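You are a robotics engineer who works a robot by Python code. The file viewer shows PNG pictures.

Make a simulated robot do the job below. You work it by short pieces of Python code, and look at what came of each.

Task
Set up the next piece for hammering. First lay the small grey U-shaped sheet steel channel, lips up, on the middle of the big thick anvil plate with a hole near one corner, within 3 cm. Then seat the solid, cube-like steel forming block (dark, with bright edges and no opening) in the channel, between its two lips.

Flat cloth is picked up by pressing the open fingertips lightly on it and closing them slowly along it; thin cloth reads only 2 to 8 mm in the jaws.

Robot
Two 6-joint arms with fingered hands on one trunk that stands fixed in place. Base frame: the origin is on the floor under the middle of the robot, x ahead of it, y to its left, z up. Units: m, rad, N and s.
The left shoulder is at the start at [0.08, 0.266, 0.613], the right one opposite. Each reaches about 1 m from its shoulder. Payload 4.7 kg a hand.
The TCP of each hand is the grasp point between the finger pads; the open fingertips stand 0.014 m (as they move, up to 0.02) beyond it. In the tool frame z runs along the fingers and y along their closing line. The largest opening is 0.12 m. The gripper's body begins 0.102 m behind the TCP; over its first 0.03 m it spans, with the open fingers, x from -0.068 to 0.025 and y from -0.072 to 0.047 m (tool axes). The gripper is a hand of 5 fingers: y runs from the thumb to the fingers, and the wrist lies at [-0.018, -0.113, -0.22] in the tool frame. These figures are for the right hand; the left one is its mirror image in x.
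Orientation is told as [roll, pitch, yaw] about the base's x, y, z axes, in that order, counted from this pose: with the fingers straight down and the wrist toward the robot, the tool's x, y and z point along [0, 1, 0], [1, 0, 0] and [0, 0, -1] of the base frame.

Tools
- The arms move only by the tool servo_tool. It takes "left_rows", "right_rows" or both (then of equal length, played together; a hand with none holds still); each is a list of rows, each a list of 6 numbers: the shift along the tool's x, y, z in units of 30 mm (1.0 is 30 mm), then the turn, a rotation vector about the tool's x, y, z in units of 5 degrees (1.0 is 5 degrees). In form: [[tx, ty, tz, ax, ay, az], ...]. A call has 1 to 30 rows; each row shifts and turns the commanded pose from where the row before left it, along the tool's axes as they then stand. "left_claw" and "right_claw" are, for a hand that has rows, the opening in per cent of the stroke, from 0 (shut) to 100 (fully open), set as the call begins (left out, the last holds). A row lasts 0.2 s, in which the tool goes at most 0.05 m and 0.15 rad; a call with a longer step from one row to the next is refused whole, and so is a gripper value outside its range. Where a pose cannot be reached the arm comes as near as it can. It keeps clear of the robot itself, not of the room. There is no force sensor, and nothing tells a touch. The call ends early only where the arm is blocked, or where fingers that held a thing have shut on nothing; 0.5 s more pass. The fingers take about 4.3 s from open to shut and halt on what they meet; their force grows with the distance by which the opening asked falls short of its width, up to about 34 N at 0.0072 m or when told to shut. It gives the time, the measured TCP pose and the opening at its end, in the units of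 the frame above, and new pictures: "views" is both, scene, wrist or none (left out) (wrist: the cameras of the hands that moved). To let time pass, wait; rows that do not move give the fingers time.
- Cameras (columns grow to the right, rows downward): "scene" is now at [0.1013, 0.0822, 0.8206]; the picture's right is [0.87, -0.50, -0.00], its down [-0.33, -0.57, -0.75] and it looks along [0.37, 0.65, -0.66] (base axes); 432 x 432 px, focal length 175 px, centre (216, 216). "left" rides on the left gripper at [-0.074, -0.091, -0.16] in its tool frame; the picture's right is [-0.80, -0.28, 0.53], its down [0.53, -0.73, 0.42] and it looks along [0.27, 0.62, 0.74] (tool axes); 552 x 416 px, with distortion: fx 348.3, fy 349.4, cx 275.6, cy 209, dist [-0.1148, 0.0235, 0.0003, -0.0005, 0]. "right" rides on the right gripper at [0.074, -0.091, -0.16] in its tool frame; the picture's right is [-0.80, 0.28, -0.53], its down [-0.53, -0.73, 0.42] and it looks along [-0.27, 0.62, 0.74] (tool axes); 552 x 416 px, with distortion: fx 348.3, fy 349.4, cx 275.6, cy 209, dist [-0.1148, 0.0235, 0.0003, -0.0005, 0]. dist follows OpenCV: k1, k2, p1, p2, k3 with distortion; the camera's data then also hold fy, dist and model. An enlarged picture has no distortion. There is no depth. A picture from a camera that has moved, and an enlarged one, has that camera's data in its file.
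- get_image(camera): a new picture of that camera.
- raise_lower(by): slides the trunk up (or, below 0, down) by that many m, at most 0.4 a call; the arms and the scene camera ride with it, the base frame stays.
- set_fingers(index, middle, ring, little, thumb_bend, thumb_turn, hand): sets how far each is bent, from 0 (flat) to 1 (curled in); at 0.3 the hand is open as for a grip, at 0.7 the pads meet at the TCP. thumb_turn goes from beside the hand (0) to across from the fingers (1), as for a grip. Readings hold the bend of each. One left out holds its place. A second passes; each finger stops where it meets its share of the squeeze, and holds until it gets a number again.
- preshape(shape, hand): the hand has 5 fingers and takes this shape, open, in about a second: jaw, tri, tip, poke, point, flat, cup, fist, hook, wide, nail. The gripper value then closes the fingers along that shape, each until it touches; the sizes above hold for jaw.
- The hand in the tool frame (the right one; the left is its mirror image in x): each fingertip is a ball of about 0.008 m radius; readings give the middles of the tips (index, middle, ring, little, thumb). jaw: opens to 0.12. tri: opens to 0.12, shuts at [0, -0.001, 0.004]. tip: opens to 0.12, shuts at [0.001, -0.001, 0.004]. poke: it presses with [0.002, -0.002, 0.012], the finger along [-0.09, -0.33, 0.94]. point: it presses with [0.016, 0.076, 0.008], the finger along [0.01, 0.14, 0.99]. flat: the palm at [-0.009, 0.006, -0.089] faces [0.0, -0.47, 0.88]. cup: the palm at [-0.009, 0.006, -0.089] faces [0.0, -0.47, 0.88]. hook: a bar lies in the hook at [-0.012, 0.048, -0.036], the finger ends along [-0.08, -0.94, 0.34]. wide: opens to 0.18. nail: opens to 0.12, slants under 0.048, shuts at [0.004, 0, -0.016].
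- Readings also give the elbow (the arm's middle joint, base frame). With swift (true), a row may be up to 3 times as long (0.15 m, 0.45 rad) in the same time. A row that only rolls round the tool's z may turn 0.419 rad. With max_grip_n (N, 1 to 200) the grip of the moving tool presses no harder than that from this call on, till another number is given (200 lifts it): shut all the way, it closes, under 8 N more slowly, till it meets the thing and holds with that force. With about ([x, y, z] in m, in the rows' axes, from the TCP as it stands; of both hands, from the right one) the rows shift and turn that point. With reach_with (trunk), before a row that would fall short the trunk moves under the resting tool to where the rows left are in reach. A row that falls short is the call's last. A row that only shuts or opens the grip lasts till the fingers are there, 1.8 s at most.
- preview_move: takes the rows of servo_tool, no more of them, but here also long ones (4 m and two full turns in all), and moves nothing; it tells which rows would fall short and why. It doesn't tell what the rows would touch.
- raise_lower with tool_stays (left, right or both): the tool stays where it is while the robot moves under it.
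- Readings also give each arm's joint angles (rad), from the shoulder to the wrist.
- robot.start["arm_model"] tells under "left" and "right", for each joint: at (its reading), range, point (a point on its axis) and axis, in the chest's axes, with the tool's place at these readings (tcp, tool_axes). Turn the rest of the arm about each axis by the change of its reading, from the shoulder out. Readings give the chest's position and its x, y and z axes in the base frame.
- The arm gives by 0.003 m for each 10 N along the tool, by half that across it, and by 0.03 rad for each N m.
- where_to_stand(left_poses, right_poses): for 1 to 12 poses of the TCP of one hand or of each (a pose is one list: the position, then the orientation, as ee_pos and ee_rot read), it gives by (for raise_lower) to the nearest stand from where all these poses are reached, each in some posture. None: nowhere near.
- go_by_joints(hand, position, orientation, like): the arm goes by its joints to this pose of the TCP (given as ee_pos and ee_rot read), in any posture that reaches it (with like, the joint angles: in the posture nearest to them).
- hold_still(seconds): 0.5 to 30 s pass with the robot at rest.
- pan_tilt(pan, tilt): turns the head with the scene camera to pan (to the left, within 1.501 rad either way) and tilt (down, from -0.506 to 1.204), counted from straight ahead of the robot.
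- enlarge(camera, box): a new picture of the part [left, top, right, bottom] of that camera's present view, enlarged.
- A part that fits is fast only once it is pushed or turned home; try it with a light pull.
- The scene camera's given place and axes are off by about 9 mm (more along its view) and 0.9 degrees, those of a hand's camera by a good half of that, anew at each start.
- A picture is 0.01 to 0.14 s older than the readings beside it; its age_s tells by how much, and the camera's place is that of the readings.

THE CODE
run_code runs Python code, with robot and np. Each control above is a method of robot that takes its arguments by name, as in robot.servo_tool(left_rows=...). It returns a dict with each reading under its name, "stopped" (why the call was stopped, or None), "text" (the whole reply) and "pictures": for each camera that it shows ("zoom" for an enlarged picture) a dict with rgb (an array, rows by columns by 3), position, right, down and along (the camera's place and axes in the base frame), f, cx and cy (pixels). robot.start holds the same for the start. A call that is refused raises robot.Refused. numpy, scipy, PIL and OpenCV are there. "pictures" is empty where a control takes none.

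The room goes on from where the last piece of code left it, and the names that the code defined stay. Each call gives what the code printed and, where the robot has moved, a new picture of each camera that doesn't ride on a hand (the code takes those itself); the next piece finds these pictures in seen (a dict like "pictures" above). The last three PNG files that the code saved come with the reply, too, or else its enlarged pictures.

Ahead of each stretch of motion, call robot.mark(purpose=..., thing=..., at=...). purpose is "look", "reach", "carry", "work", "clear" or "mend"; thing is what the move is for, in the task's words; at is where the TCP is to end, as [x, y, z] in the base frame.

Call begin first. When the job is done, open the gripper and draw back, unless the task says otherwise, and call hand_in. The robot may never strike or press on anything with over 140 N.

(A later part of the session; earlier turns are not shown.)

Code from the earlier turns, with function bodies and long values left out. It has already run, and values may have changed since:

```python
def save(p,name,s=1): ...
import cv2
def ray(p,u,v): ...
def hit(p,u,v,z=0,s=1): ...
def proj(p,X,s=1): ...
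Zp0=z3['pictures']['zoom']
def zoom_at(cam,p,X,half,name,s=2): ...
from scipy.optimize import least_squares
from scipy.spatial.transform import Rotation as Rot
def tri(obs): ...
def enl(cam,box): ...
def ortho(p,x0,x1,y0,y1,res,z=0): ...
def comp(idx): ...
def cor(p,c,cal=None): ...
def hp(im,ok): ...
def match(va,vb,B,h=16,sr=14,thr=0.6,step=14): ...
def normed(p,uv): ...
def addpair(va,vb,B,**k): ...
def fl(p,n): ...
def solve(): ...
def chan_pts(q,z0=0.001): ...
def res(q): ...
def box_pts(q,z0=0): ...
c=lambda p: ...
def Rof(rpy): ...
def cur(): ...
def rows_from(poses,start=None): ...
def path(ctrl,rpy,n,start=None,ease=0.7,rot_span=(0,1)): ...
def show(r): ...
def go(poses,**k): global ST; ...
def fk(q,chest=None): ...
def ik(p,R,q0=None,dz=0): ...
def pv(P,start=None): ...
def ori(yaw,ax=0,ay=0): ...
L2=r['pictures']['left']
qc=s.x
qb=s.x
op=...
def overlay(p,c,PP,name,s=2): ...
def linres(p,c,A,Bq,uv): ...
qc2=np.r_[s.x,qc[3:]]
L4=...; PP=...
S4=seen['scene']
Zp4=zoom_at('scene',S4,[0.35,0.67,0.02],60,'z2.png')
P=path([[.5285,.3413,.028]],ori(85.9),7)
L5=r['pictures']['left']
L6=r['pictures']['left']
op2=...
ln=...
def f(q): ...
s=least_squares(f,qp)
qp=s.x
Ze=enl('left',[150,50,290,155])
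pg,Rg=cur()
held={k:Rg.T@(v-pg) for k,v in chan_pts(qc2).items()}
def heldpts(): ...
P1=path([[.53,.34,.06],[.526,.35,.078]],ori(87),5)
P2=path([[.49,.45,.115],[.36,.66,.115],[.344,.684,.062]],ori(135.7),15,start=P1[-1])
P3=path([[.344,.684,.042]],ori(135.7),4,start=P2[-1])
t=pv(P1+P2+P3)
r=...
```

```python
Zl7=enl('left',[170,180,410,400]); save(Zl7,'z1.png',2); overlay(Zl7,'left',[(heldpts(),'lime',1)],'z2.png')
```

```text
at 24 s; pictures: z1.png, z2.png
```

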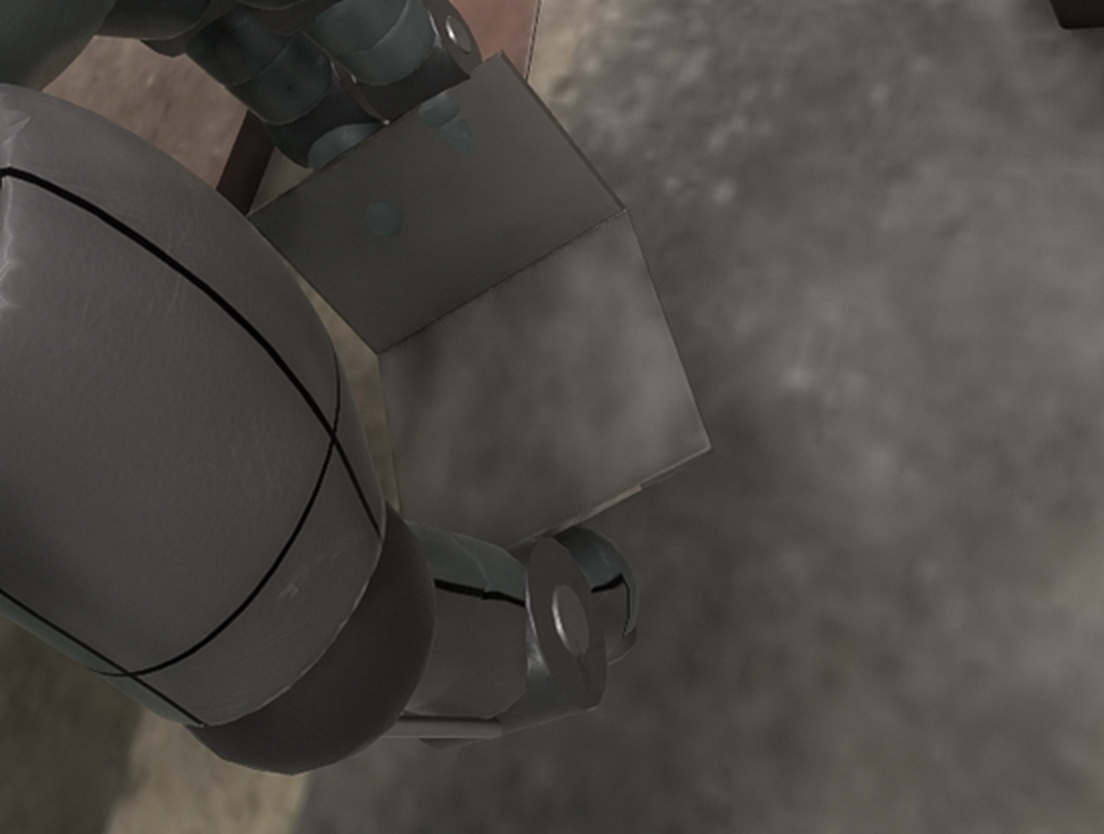

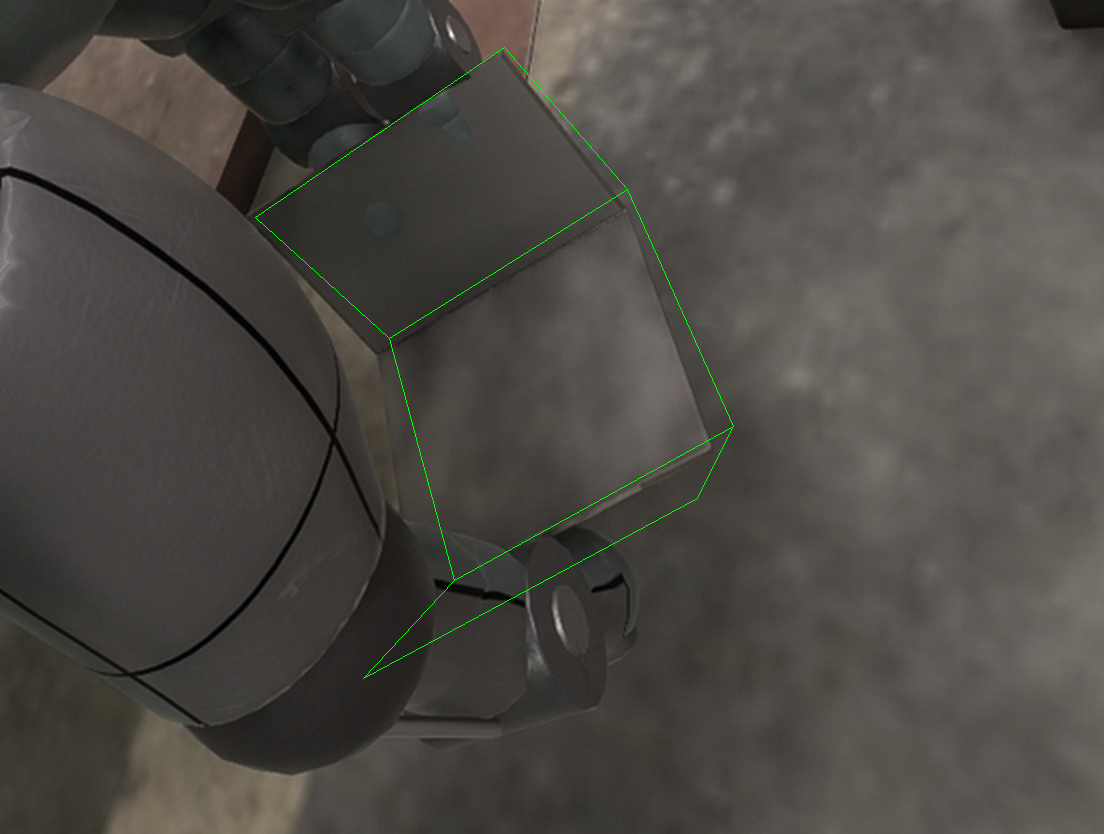

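```python
C0=chan_pts(np.r_[0,0,0,qc[3:]],z0=0)
def rig(P0,x): R=Rot.from_euler('xyz',x[3:]).as_matrix(); return {k:x[:3]+R@v for k,v in P0.items()}
def fitrig(P0,p,o,x0,c='left'):
    s=least_squares(lambda x:np.concatenate([proj(cor(p,c),rig(P0,x)[k],2)-uv for k,uv in o]),x0); print(s.x[:3],np.degrees(s.x[3:]),s.fun.round(1)); return s.x
o7=[(('t',1,1),(501,51)),(('b',1,1),(626,209)),(('b',-1,1),(378,354)),(('t',-1,1),(246,216)),(('b',1,-1),(711,449)),(('t',1,-1),(640,489))]
x7=fitrig(C0,Zl7,o7,[.525,.356,.052,0,0,-.04])
p_,R_=cur(); print(R_.T@(x7[:3]-p_))
```

```text
[0.5238 0.351  0.0593] [-8.7262  0.0987 -3.5994] [-0.9 -1.8 -1.   1.5  0.9  2.1  1.4 -1.6 -1.1 -1.2  0.7  1. ]
[ 0.0016 -0.001   0.0189]
at 24 s; pictures: none, as the robot has not moved
```

```python
P2=path([[.49,.45,.11],[.36,.66,.11],[.343,.685,.056]],ori(135.7,-8),16)
P3=path([[.343,.685,.034]],ori(135.7,-8),4,start=P2[-1])
t=pv(P2+P3); print(t)
if t.startswith('every'):
    robot.mark(purpose='carry',thing='U-shaped sheet steel channel',at=[0.343,0.685,0.035])
    r=go(P2,views='wrist'); L8=r['pictures']['left']; overlay(L8,'left',[(box_pts(qp),'cyan',0)],'l.png')
    Zl8=enl('left',[170,180,410,400]); save(Zl8,'z1.png',2)
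```

```text
every row is in reach
{'stopped': None, 't': 28.2, 'left_ee_pos': [0.3445, 0.6835, 0.0572], 'left_ee_rot': [0.001, -0.142, 2.369], 'left_finger_gap': 0.063, 'left_shape': 'tri', 'left_bend': [0.47, 0.48, 1.0, 1.0, 0.51, 1.0], 'left_fingertips': [[-0.0108, 0.0419, 0.0048], [0.0101, 0.0421, 0.0038], [0.0304, -0.0054, -0.0779], [0.0442, -0.0058, -0.0837], [-0.0002, -0.0376, 0.0028]], 'left_joint angles': [0.148, 0.506, 0.0, 0.899, -0.11, -1.574, 2.227], 'left_elbow': [0.1675, 0.4723, 0.4275], 'chest position': [0.005, 0.001, 0.7889]}
at 28 s; pictures: scene, l.png, z1.png
```

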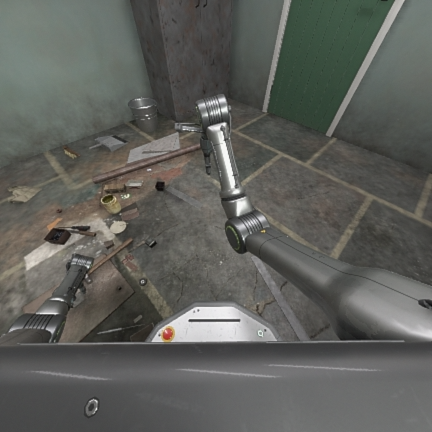

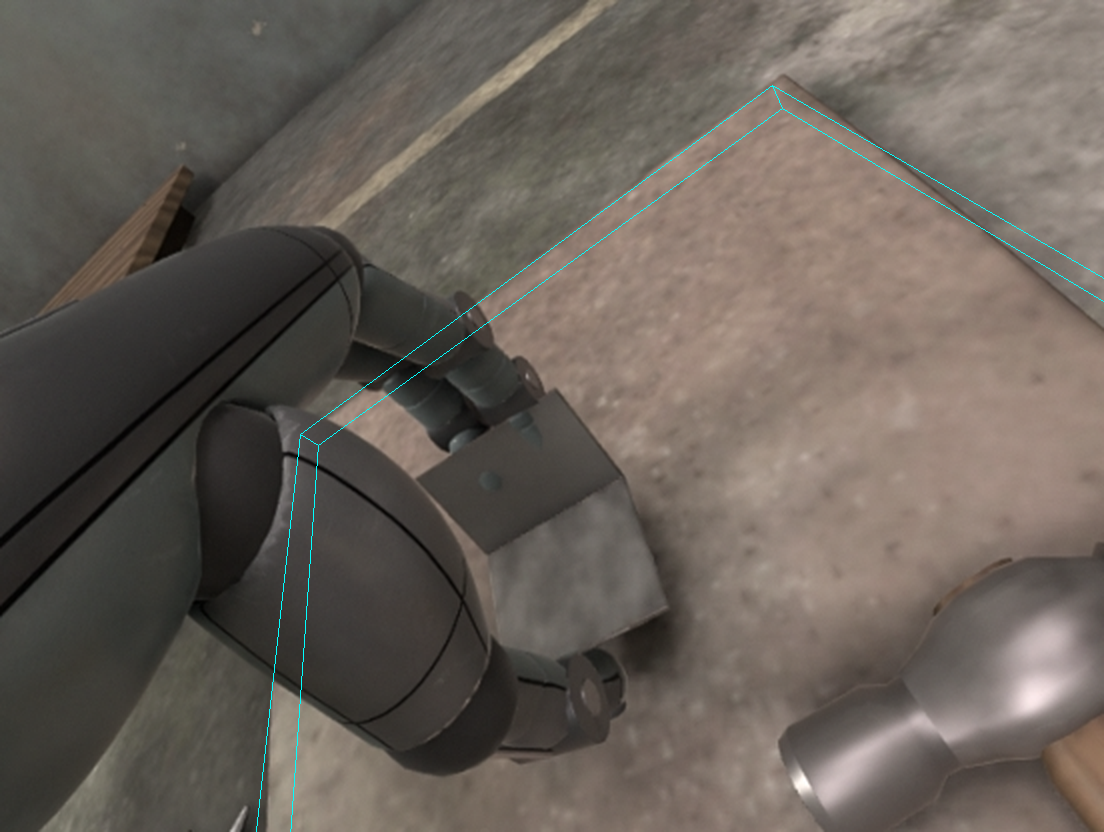

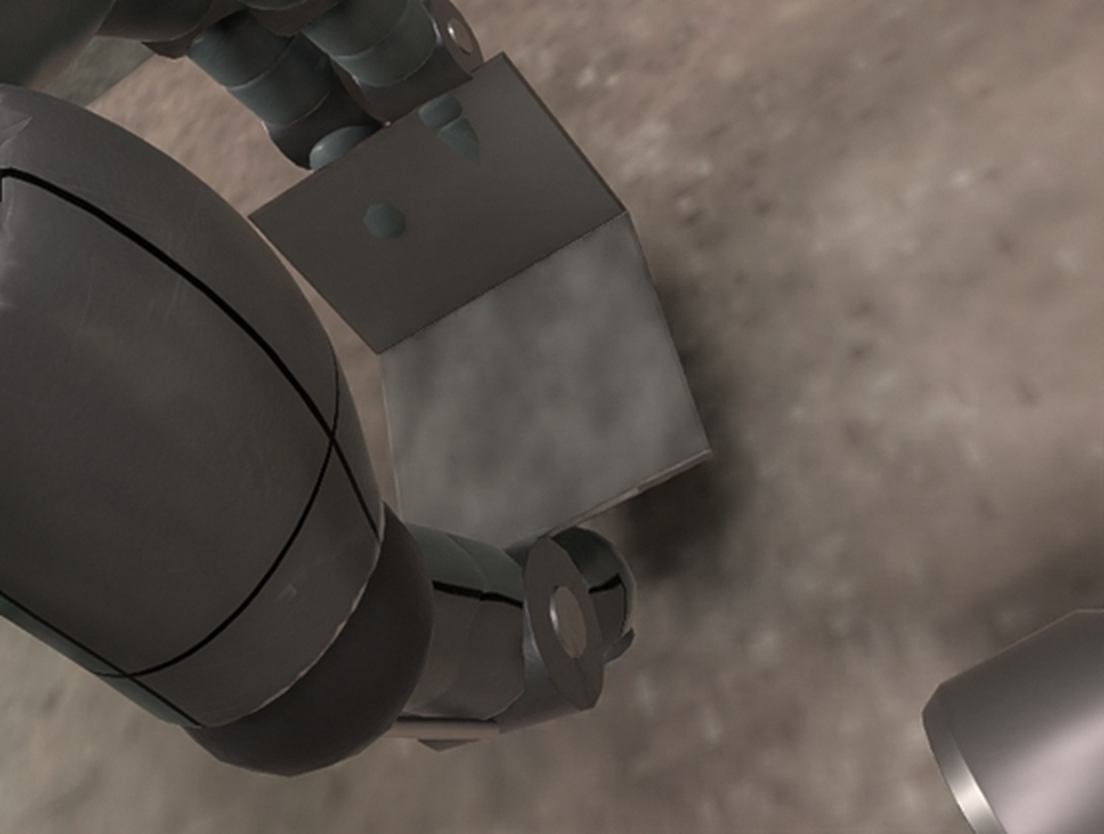

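```python
o8=[(('t',1,1),(502,52)),(('b',1,1),(627,211)),(('b',-1,1),(379,355)),(('t',-1,1),(247,216)),(('b',1,-1),(712,453)),(('t',1,-1),(640,491))]
x8=fitrig(C0,Zl8,o8,[.34,.68,.04,0,0,.8])
print(tri([(cor(Zp0,'scene'),(128,154),2),(cor(L8,'left'),(783,73),2),(cor(L4,'left'),(219,184),2)]))
def shift(va,vb,B,z,m=12):
    A,oa=ortho(cor(va[1],va[0]),*B,z=z);Bm,ob=ortho(cor(vb[1],vb[0]),*B,z=z)
    r=cv2.matchTemplate(hp(Bm,ob),hp(A,oa)[m:-m,m:-m],cv2.TM_CCOEFF_NORMED); a,b=np.unravel_index(r.argmax(),r.shape); return (a-m,b-m,round(float(r.max()),2))
for z in (.01,.015,.02): print(z,shift(('left',L8),('scene',Zp4),(.33,.42,.74,.84,.001),z),shift(('left',L8),('scene',Zp0),(.33,.42,.74,.84,.001),z))
print('hammer face',hit(cor(Zp4,'scene'),483,302,0.032,2),hit(cor(L8,'left'),795,775,0.045,2))
```

```text
[0.3407 0.6842 0.039 ] [-0.6853  0.6229 44.8492] [-0.2 -1.9 -0.4  1.4  0.4  2.5  1.1 -1.2 -1.4 -2.3  0.6  1.5]
(array([0.3116, 0.9596, 0.0124]), [array([ 0.7238, -1.4336]), array([ 6.213 , -0.1327]), array([-2.7803,  2.2771])])
0.01 (np.int64(-5), np.int64(-1), 0.89) (np.int64(-5), np.int64(-2), 0.89)
0.015 (np.int64(-1), np.int64(-1), 0.89) (np.int64(-1), np.int64(-1), 0.9)
0.02 (np.int64(3), np.int64(0), 0.87) (np.int64(4), np.int64(0), 0.89)
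hammer face [0.4276 0.66   0.032 ] [0.4262 0.6602 0.045 ]
at 28 s; pictures: none, as the robot has not moved
```

```python
P3=path([[.3445,.6865,.0362]],ori(135.7,-4),5)
r=go(P3)
if not r['stopped']:
    robot.mark(purpose='clear',thing='U-shaped sheet steel channel',at=[0.345,0.686,0.10])
    ST=r=robot.servo_tool(left_rows=[[0]*6],left_claw=95,views='wrist'); show(r)
    L9=r['pictures']['left']; save(L9,'l.png',2)
    Zl9=enl('left',[170,180,410,400]); save(Zl9,'z1.png',2)
```

```text
{'stopped': None, 't': 29.5, 'left_ee_pos': [0.3443, 0.6881, 0.0367], 'left_ee_rot': [0.003, -0.071, 2.368], 'left_finger_gap': 0.0629, 'left_shape': 'tri', 'left_bend': [0.47, 0.48, 1.0, 1.0, 0.51, 1.0], 'left_fingertips': [[-0.0106, 0.0415, 0.0051], [0.0104, 0.0413, 0.005], [0.0304, -0.0054, -0.0779], [0.0442, -0.0058, -0.0837], [-0.0017, -0.0371, 0.0031]], 'left_joint angles': [0.157, 0.515, 0.0, 0.826, -0.045, -1.466, 2.222], 'left_elbow': [0.1701, 0.4739, 0.4284], 'chest position': [0.0049, 0.0009, 0.789]}
{'stopped': None, 't': 31.4, 'left_ee_pos': [0.3446, 0.6868, 0.0354], 'left_ee_rot': [0.003, -0.071, 2.368], 'left_finger_gap': 0.1155, 'left_shape': 'tri', 'left_bend': [0.33, 0.32, 0.95, 0.96, 0.3, 0.97], 'left_fingertips': [[-0.0096, 0.0615, 0.0062], [0.0112, 0.0658, 0.0047], [0.0295, -0.009, -0.0659], [0.0435, -0.0089, -0.0737], [0.0001, -0.0666, 0.0038]], 'left_joint angles': [0.159, 0.515, 0.0, 0.822, -0.047, -1.463, 2.222], 'left_elbow': [0.1701, 0.4739, 0.4284], 'chest position': [0.0049, 0.001, 0.7889]}
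at 31 s; pictures: scene, l.png, z1.png
```

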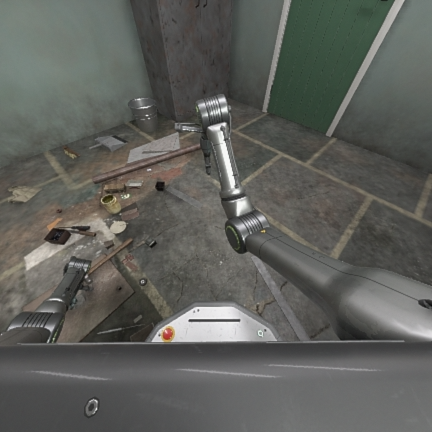

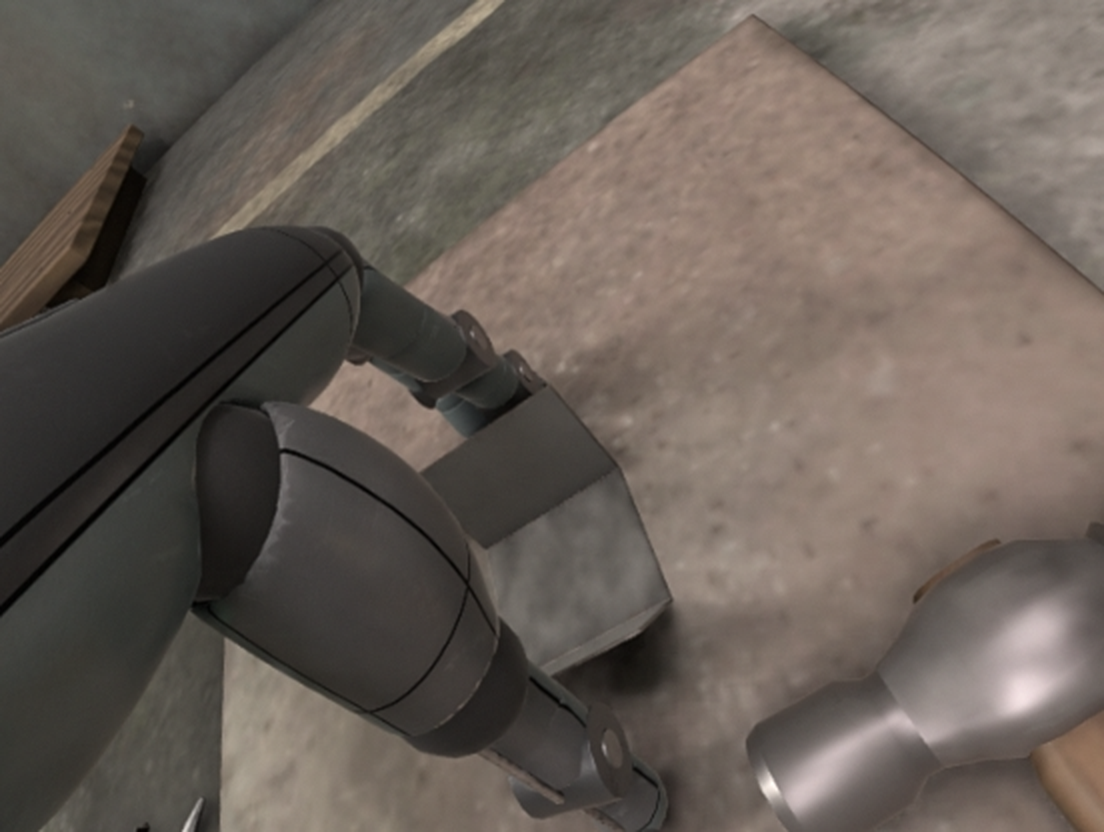

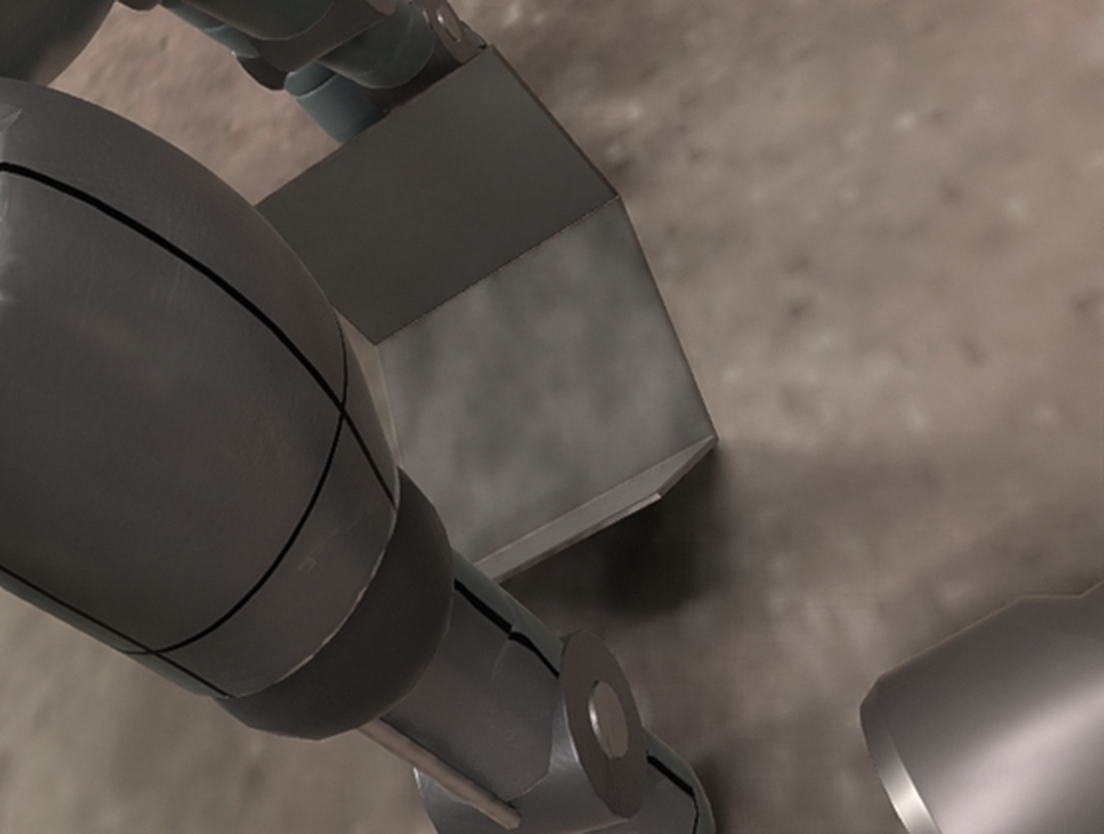

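```python
o9=[(('t',1,1),(493,44)),(('b',1,1),(619,195)),(('b',-1,1),(376,345)),(('b',1,-1),(717,436)),(('t',1,-1),(659,498))]
x9=fitrig(C0,Zl9,o9,[.34,.68,.02,0,0,.8])
P1=path([[.3446,.6868,.088]],ori(135.7,-2),4,ease=0.0)
P2=path([[.345,.686,.15],[.62,.43,.14],[.6695,.3953,.085]],ori(51.8),18,start=P1[-1],ease=0.5,rot_span=(0.05,0.95))
P3=path([[.6695,.3953,.027]],ori(51.8),7,start=P2[-1])
t=pv(P1+P2+P3); print(t)
if t.startswith('every'):
    robot.mark(purpose='reach',thing='steel forming block',at=[0.6695,0.3953,0.027])
    r=go(P1+P2,left_claw=80,views='wrist'); L10=r['pictures']['left']; overlay(L10,'left',[(box_pts(qb),'cyan',0)],'l.png')
    S5=robot.get_image(camera='scene')['pictures']['scene']; Zp5=zoom_at('scene',S5,[0.35,0.67,0.02],60,'z2.png')
```

```text
[0.3403 0.6893 0.0166] [ 0.004  -0.1912 45.4673] [-0.8 -0.8  0.4  0.7  0.9 -0.2 -1.2  0.4  0.7 -0.1]
every row is in reach
{'stopped': None, 't': 36.4, 'left_ee_pos': [0.6684, 0.3941, 0.086], 'left_ee_rot': [-0.007, 0.001, 0.904], 'left_finger_gap': 0.0955, 'left_shape': 'tri', 'left_bend': [0.38, 0.38, 0.95, 0.96, 0.38, 0.98], 'left_fingertips': [[-0.0106, 0.056, 0.0045], [0.0103, 0.0563, 0.0048], [0.0297, -0.0084, -0.0665], [0.0422, -0.0109, -0.073], [-0.0003, -0.0575, 0.004]], 'left_joint angles': [0.393, 0.152, 0.0, 0.97, -0.435, -1.005, 1.168], 'left_elbow': [0.2685, 0.3206, 0.4143], 'chest position': [0.0047, 0.0011, 0.7892]}
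at 36 s; pictures: scene, l.png, z2.png
```

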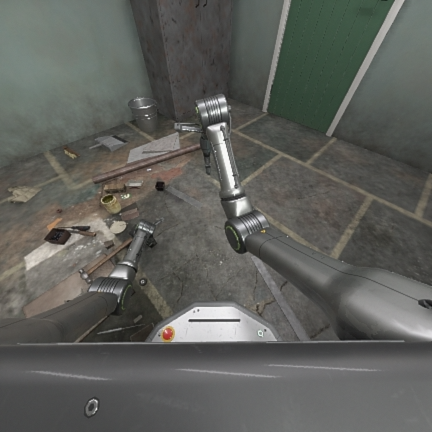

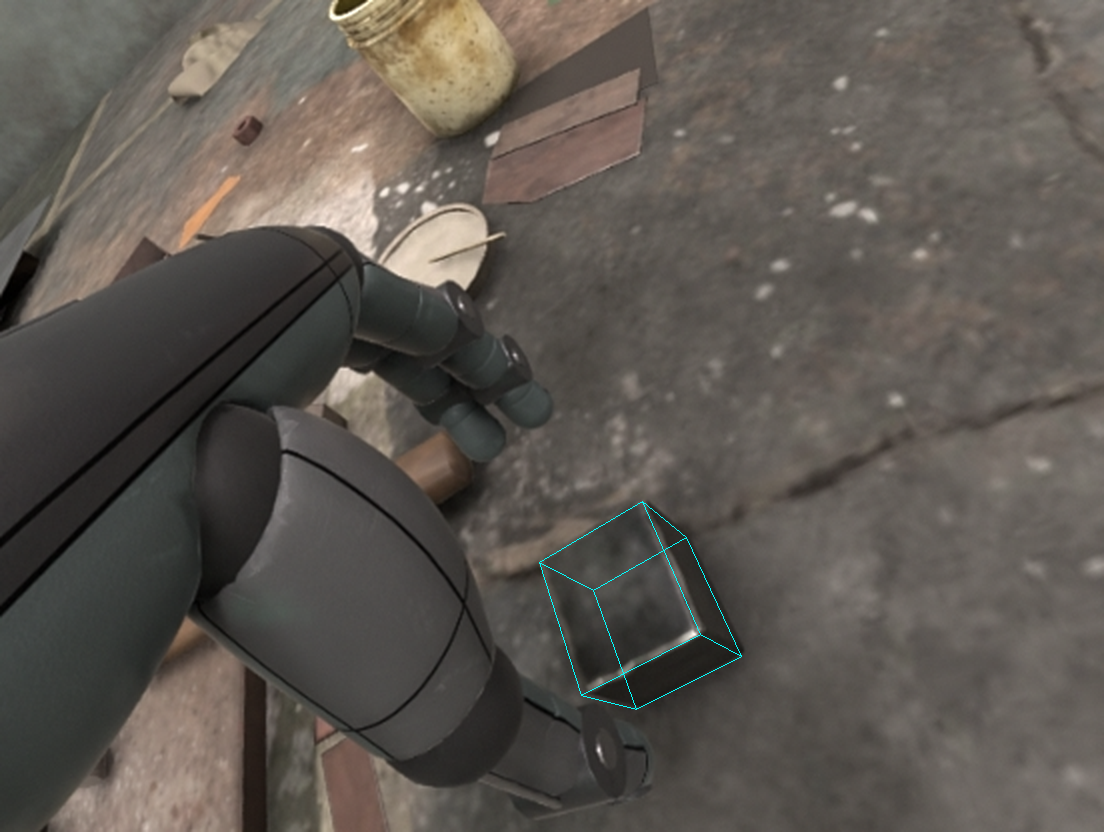

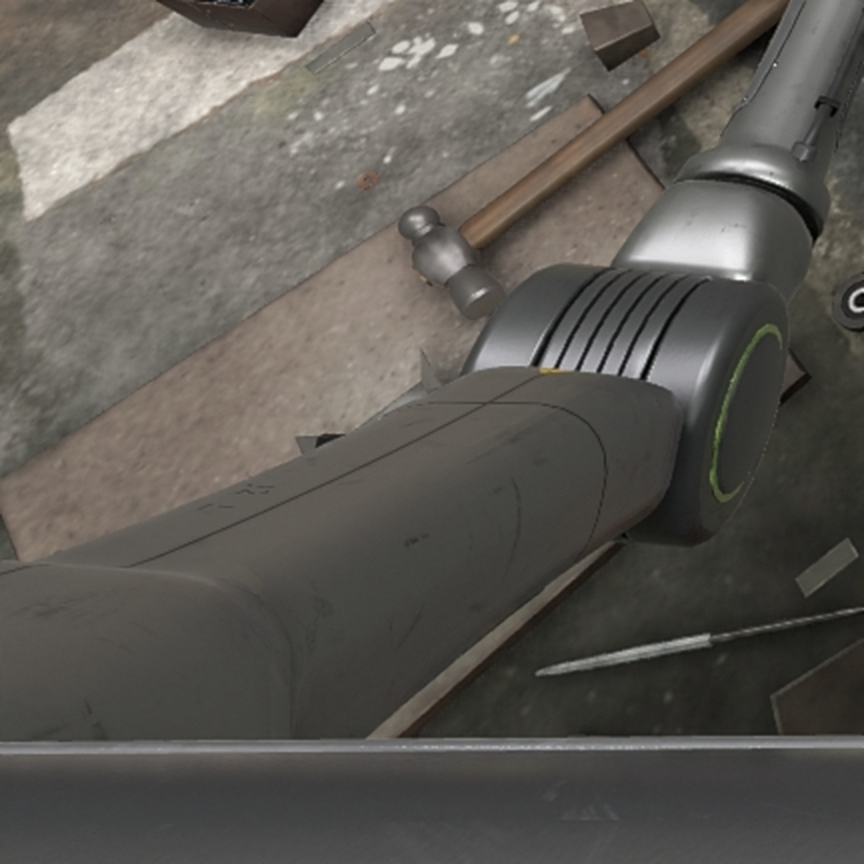

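```python
P3=path([[.6697,.3953,.028]],ori(51.8),7)
r=go(P3,left_claw=68,views='wrist'); L11=r['pictures']['left']; overlay(L11,'left',[(box_pts(qb),'cyan',0)],'l0.png')
if not r['stopped'] and np.linalg.norm(np.array(r['left_ee_pos'])-[.6697,.3953,.028])<0.004:
    ST=r=robot.servo_tool(left_rows=[[0]*6],left_claw=0,max_grip_n=30,views='wrist'); show(r)
    L12=r['pictures']['left']; overlay(L12,'left',[(box_pts(qb),'cyan',0)],'l.png')
```

```text
{'stopped': None, 't': 38.3, 'left_ee_pos': [0.6709, 0.3963, 0.0299], 'left_ee_rot': [0.006, 0.002, 0.903], 'left_finger_gap': 0.082, 'left_shape': 'tri', 'left_bend': [0.43, 0.43, 0.95, 0.96, 0.42, 0.99], 'left_fingertips': [[-0.0096, 0.0488, 0.0056], [0.0106, 0.049, 0.0054], [0.0292, -0.0079, -0.0659], [0.0422, -0.0109, -0.073], [0.0001, -0.0494, 0.0038]], 'left_joint angles': [0.51, 0.147, 0.0, 0.574, -0.546, -0.777, 1.347], 'left_elbow': [0.3138, 0.3094, 0.4369], 'chest position': [0.0048, 0.0011, 0.7892]}
{'stopped': None, 't': 41.1, 'left_ee_pos': [0.6706, 0.3967, 0.0298], 'left_ee_rot': [0.006, 0.002, 0.903], 'left_finger_gap': 0.0405, 'left_shape': 'tri', 'left_bend': [0.56, 0.56, 1.0, 1.0, 0.55, 1.0], 'left_fingertips': [[-0.0097, 0.0297, 0.0044], [0.0103, 0.0282, 0.0055], [0.0288, -0.0074, -0.0765], [0.0438, -0.0085, -0.0828], [-0.0005, -0.034, 0.0036]], 'left_joint angles': [0.508, 0.147, 0.0, 0.576, -0.545, -0.777, 1.346], 'left_elbow': [0.3138, 0.3094, 0.4369], 'chest position': [0.0049, 0.0012, 0.7892]}
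at 41 s; pictures: scene, l0.png, l.png
```

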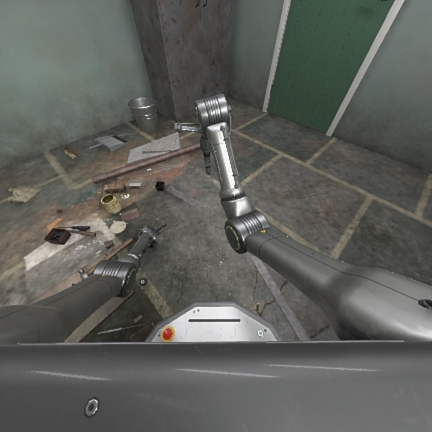

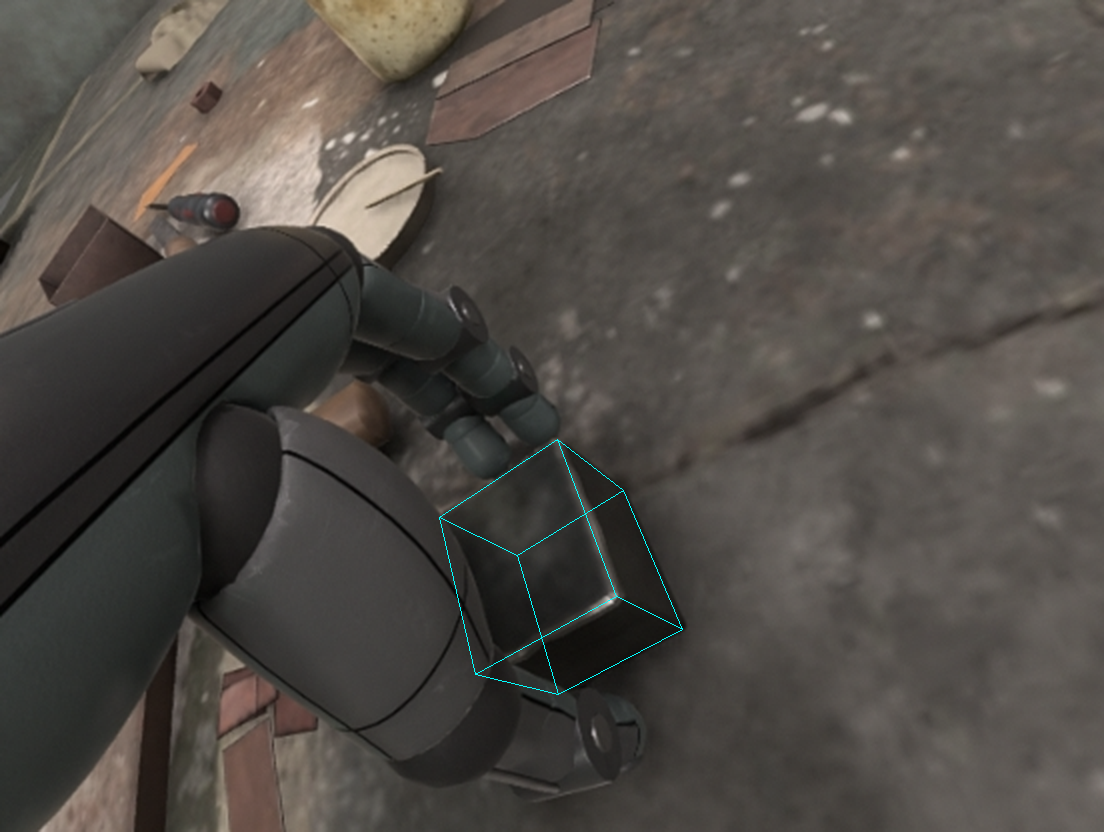

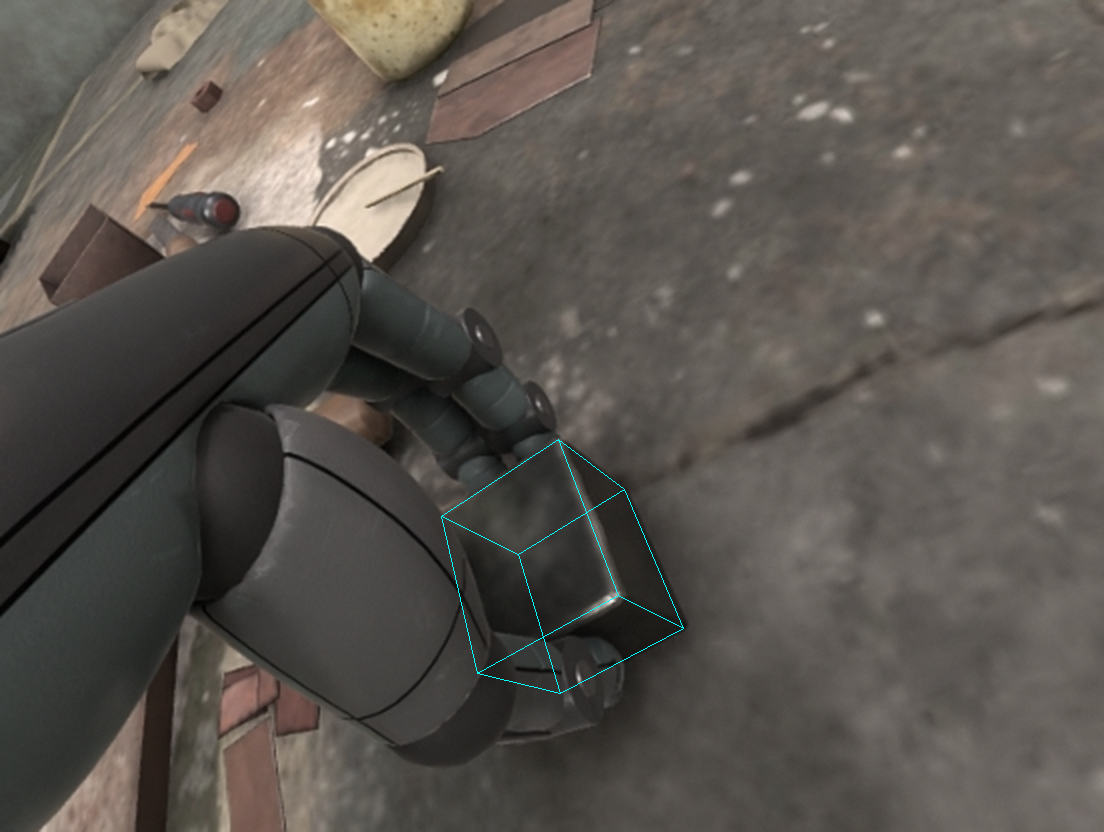

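```python
pg,Rg=cur()
held={k:Rg.T@(v-pg) for k,v in box_pts(qb).items()}
robot.mark(purpose='carry',thing='steel forming block',at=[0.3415,0.6905,0.047])
P1=path([[.6706,.3967,.05],[.667,.400,.065]],ori(51.8),4)
P2=path([[.62,.43,.13],[.38,.63,.14],[.3415,.6905,.10]],ori(45.5),18,start=P1[-1])
P3=path([[.3415,.6905,.045]],ori(45.5),7,start=P2[-1])
t=pv(P1+P2+P3); print(t)
if t.startswith('every'):
    r=go(P1,views='wrist'); L13=r['pictures']['left']; overlay(L13,'left',[(heldpts(),'cyan',0)],'l.png')
```

```text
every row is in reach
{'stopped': None, 't': 43.2, 'left_ee_pos': [0.6663, 0.401, 0.0666], 'left_ee_rot': [0.001, -0.001, 0.903], 'left_finger_gap': 0.0396, 'left_shape': 'tri', 'left_bend': [0.56, 0.56, 1.0, 1.0, 0.55, 1.0], 'left_fingertips': [[-0.0117, 0.0296, 0.0048], [0.0103, 0.0282, 0.0055], [0.0294, -0.0052, -0.0777], [0.0437, -0.0067, -0.0842], [-0.0005, -0.034, 0.0036]], 'left_joint angles': [0.414, 0.155, 0.0, 0.867, -0.459, -0.935, 1.21], 'left_elbow': [0.2759, 0.3183, 0.4169], 'chest position': [0.0043, 0.0011, 0.7894]}
at 43 s; pictures: scene, l.png
```

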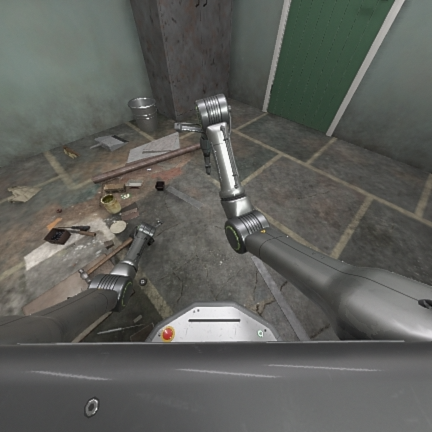

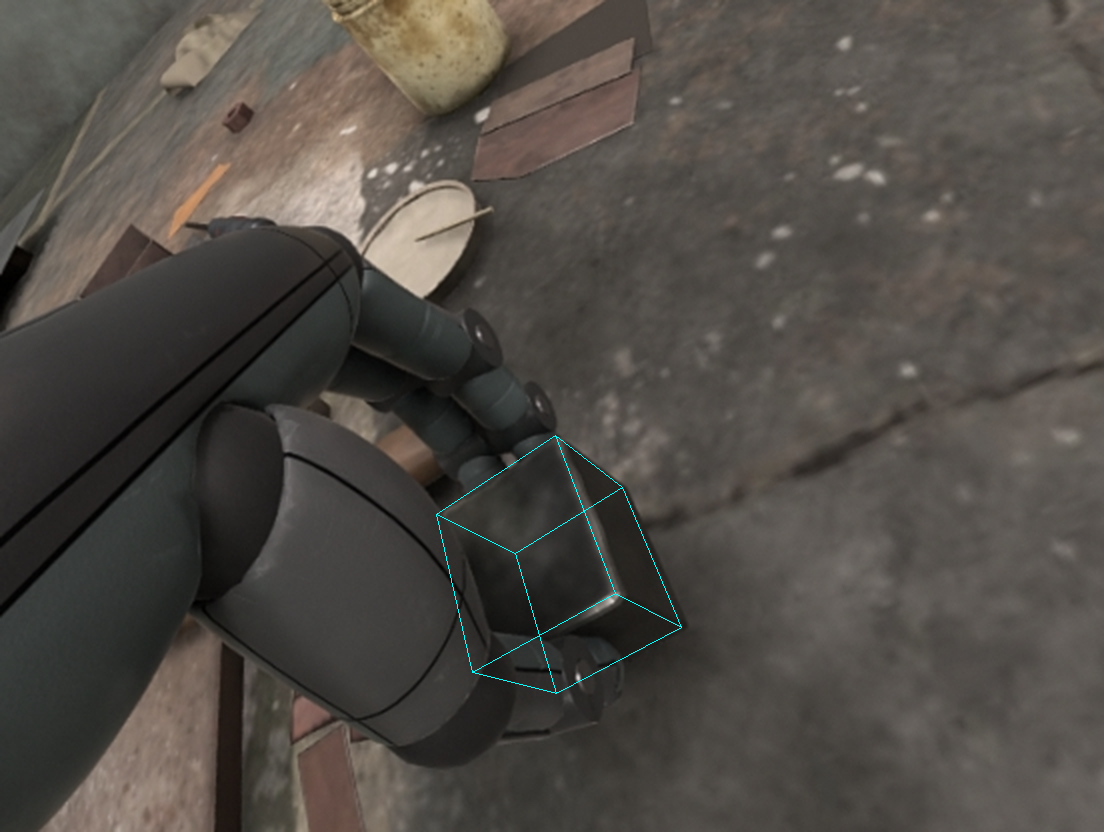

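```python
P2=path([[.62,.43,.13],[.38,.63,.14],[.3415,.6905,.10]],ori(45.5),18)
r=go(P2,views='wrist'); L14=r['pictures']['left']; overlay(L14,'left',[(heldpts(),'cyan',0),(rig(C0,x9),'lime',1)],'l.png')
Zl14=enl('left',[190,190,430,410]); save(Zl14,'z1.png',2)
```

```text
{'stopped': None, 't': 47.3, 'left_ee_pos': [0.3406, 0.6891, 0.0952], 'left_ee_rot': [-0.003, -0.003, 0.793], 'left_finger_gap': 0.0396, 'left_shape': 'tri', 'left_bend': [0.56, 0.56, 1.0, 1.0, 0.55, 1.0], 'left_fingertips': [[-0.0117, 0.0296, 0.0048], [0.0103, 0.0282, 0.0055], [0.0294, -0.0052, -0.0777], [0.0437, -0.0067, -0.0842], [-0.0005, -0.034, 0.0036]], 'left_joint angles': [-0.321, 0.698, 0.0, 1.412, 0.18, -0.66, 0.956], 'left_elbow': [-0.0294, 0.5387, 0.474], 'chest position': [0.0032, 0.0032, 0.7905]}
at 47 s; pictures: scene, l.png, z1.png
```

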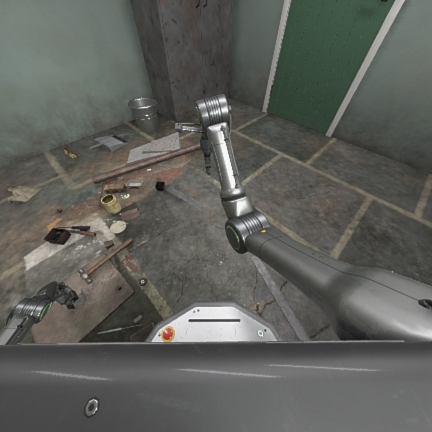

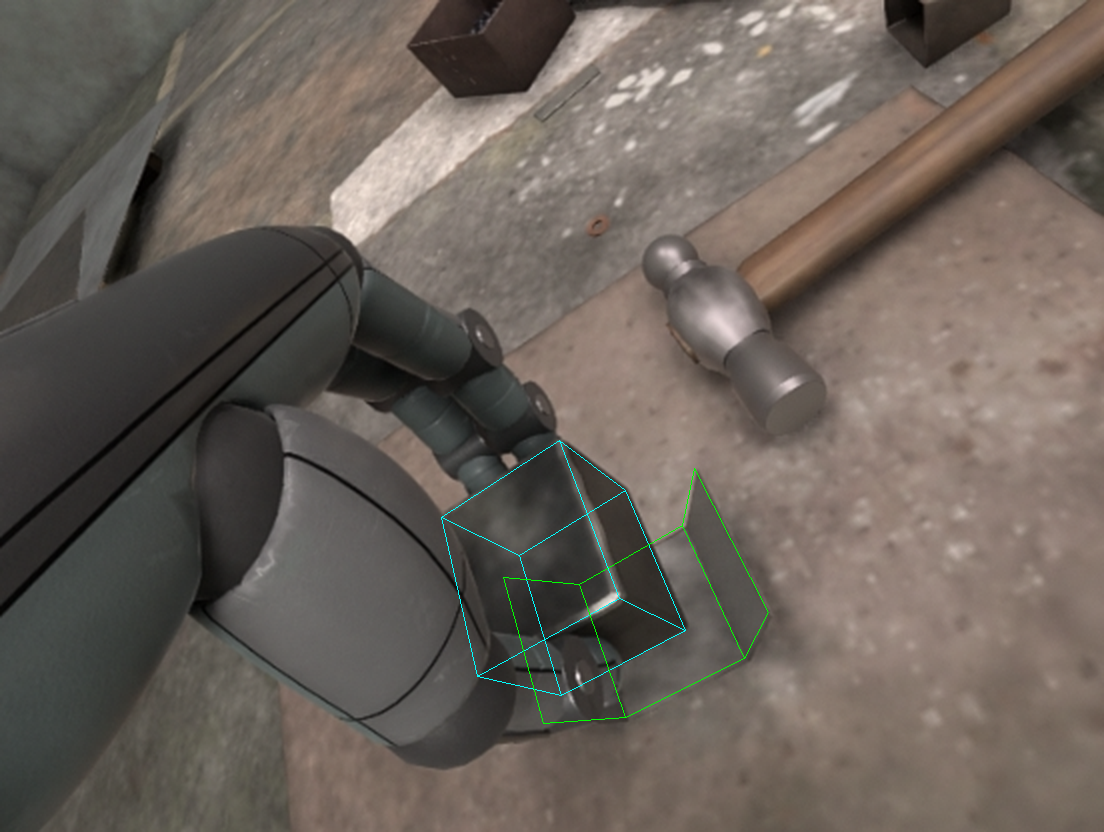

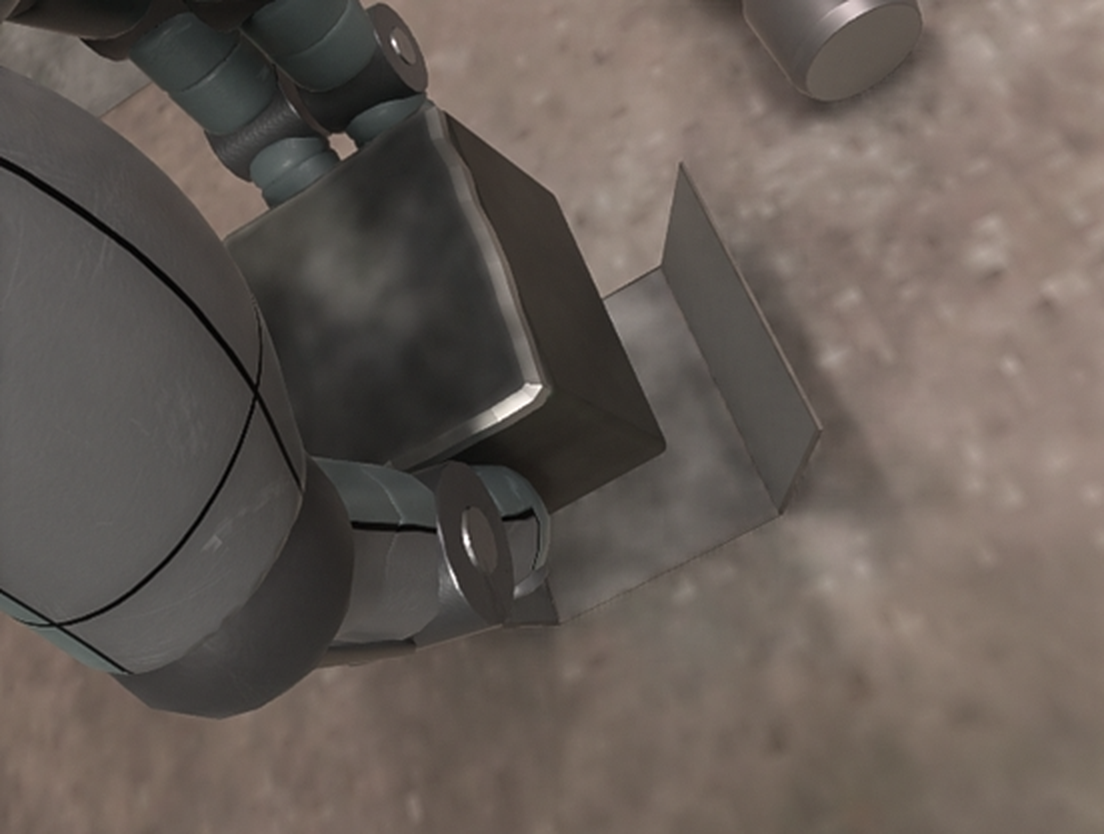

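```python
x14=fitrig(C0,Zl14,[(('t',1,-1),(681,161)),(('b',1,-1),(661,266)),(('b',-1,-1),(781,513)),(('t',-1,-1),(821,431)),(('b',-1,1),(558,625))],x9)
B0=box_pts(np.r_[0,0,0,qb[3:]])
xb=fitrig(B0,Zl14,[(('t',1,1),(435,100)),(('b',1,1),(554,193)),(('b',1,-1),(669,448)),(('t',1,-1),(545,386)),(('t',-1,1),(217,243))],[.34,.69,.065,0,0,-.78])
hb=heldpts(); cb=np.mean([v for k,v in hb.items() if k[0]=='b'],0); print(cb)
print([hit(cor(Zl14,'left'),*uv,cb[2],2) for uv in [(554,193),(669,448)]],hb[('b',1,1)],hb[('b',1,-1)])
print([hit(cor(Zl14,'left'),*uv,.0166,2) for uv in [(661,266),(781,513),(558,625)]])
S6=seen['scene']; Zp6=zoom_at('scene',S6,[0.34,0.69,0.05],36,'z2.png')
```

```text
[0.3398 0.6869 0.0182] [-0.7363 -0.1088 45.3406] [ 0.1 -0.3 -0.6 -0.8 -1.6  2.5  0.4 -0.8  1.6 -0.7]
[0.3404 0.686  0.068 ] [  0.2048  -0.5103 -44.0026] [-1.7 -0.6 -0.1 -0.4 -0.6  1.2  0.8 -0.1  1.4 -0.1]
[0.3397 0.6878 0.0654]
[array([0.3746, 0.6905, 0.0654]), array([0.3392, 0.6536, 0.0654])] [0.3732 0.6902 0.0657] [0.3379 0.6542 0.0655]
[array([0.3767, 0.6903, 0.0166]), array([0.3382, 0.6507, 0.0166]), array([0.3028, 0.6852, 0.0166])]
at 47 s; pictures: z2.png
```

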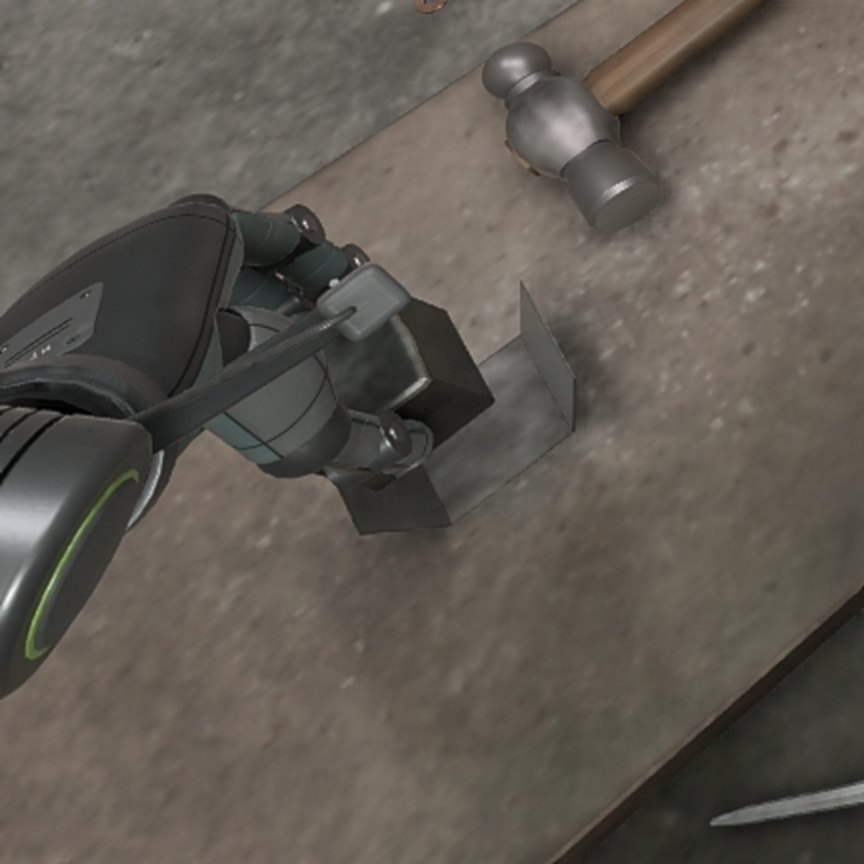

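```python
robot.mark(purpose='carry',thing='steel forming block',at=[0.3402,0.6895,0.046])
P3=path([[.3402,.6895,.0455]],ori(45.4),8)
r=go(P3,views='both'); L15=r['pictures']['left']; overlay(L15,'left',[(heldpts(),'cyan',0),(rig(C0,x9),'lime',1)],'l.png')
Zl15=enl('left',[190,190,430,410]); save(Zl15,'z1.png',2)
Zp7=zoom_at('scene',r['pictures']['scene'],[0.34,0.69,0.05],36,'z2.png')
```

```text
{'stopped': None, 't': 49.2, 'left_ee_pos': [0.3409, 0.689, 0.0476], 'left_ee_rot': [-0.003, -0.003, 0.793], 'left_finger_gap': 0.0396, 'left_shape': 'tri', 'left_bend': [0.56, 0.56, 1.0, 1.0, 0.55, 1.0], 'left_fingertips': [[-0.0117, 0.0296, 0.0048], [0.0103, 0.0282, 0.0055], [0.0294, -0.0052, -0.0777], [0.0437, -0.0067, -0.0842], [-0.0005, -0.034, 0.0036]], 'left_joint angles': [-0.257, 0.628, 0.0, 1.23, 0.14, -0.539, 0.915], 'left_elbow': [-0.0076, 0.5147, 0.4516], 'chest position': [0.0033, 0.0031, 0.7905]}
at 49 s; pictures: scene, l.png, z1.png, z2.png
```

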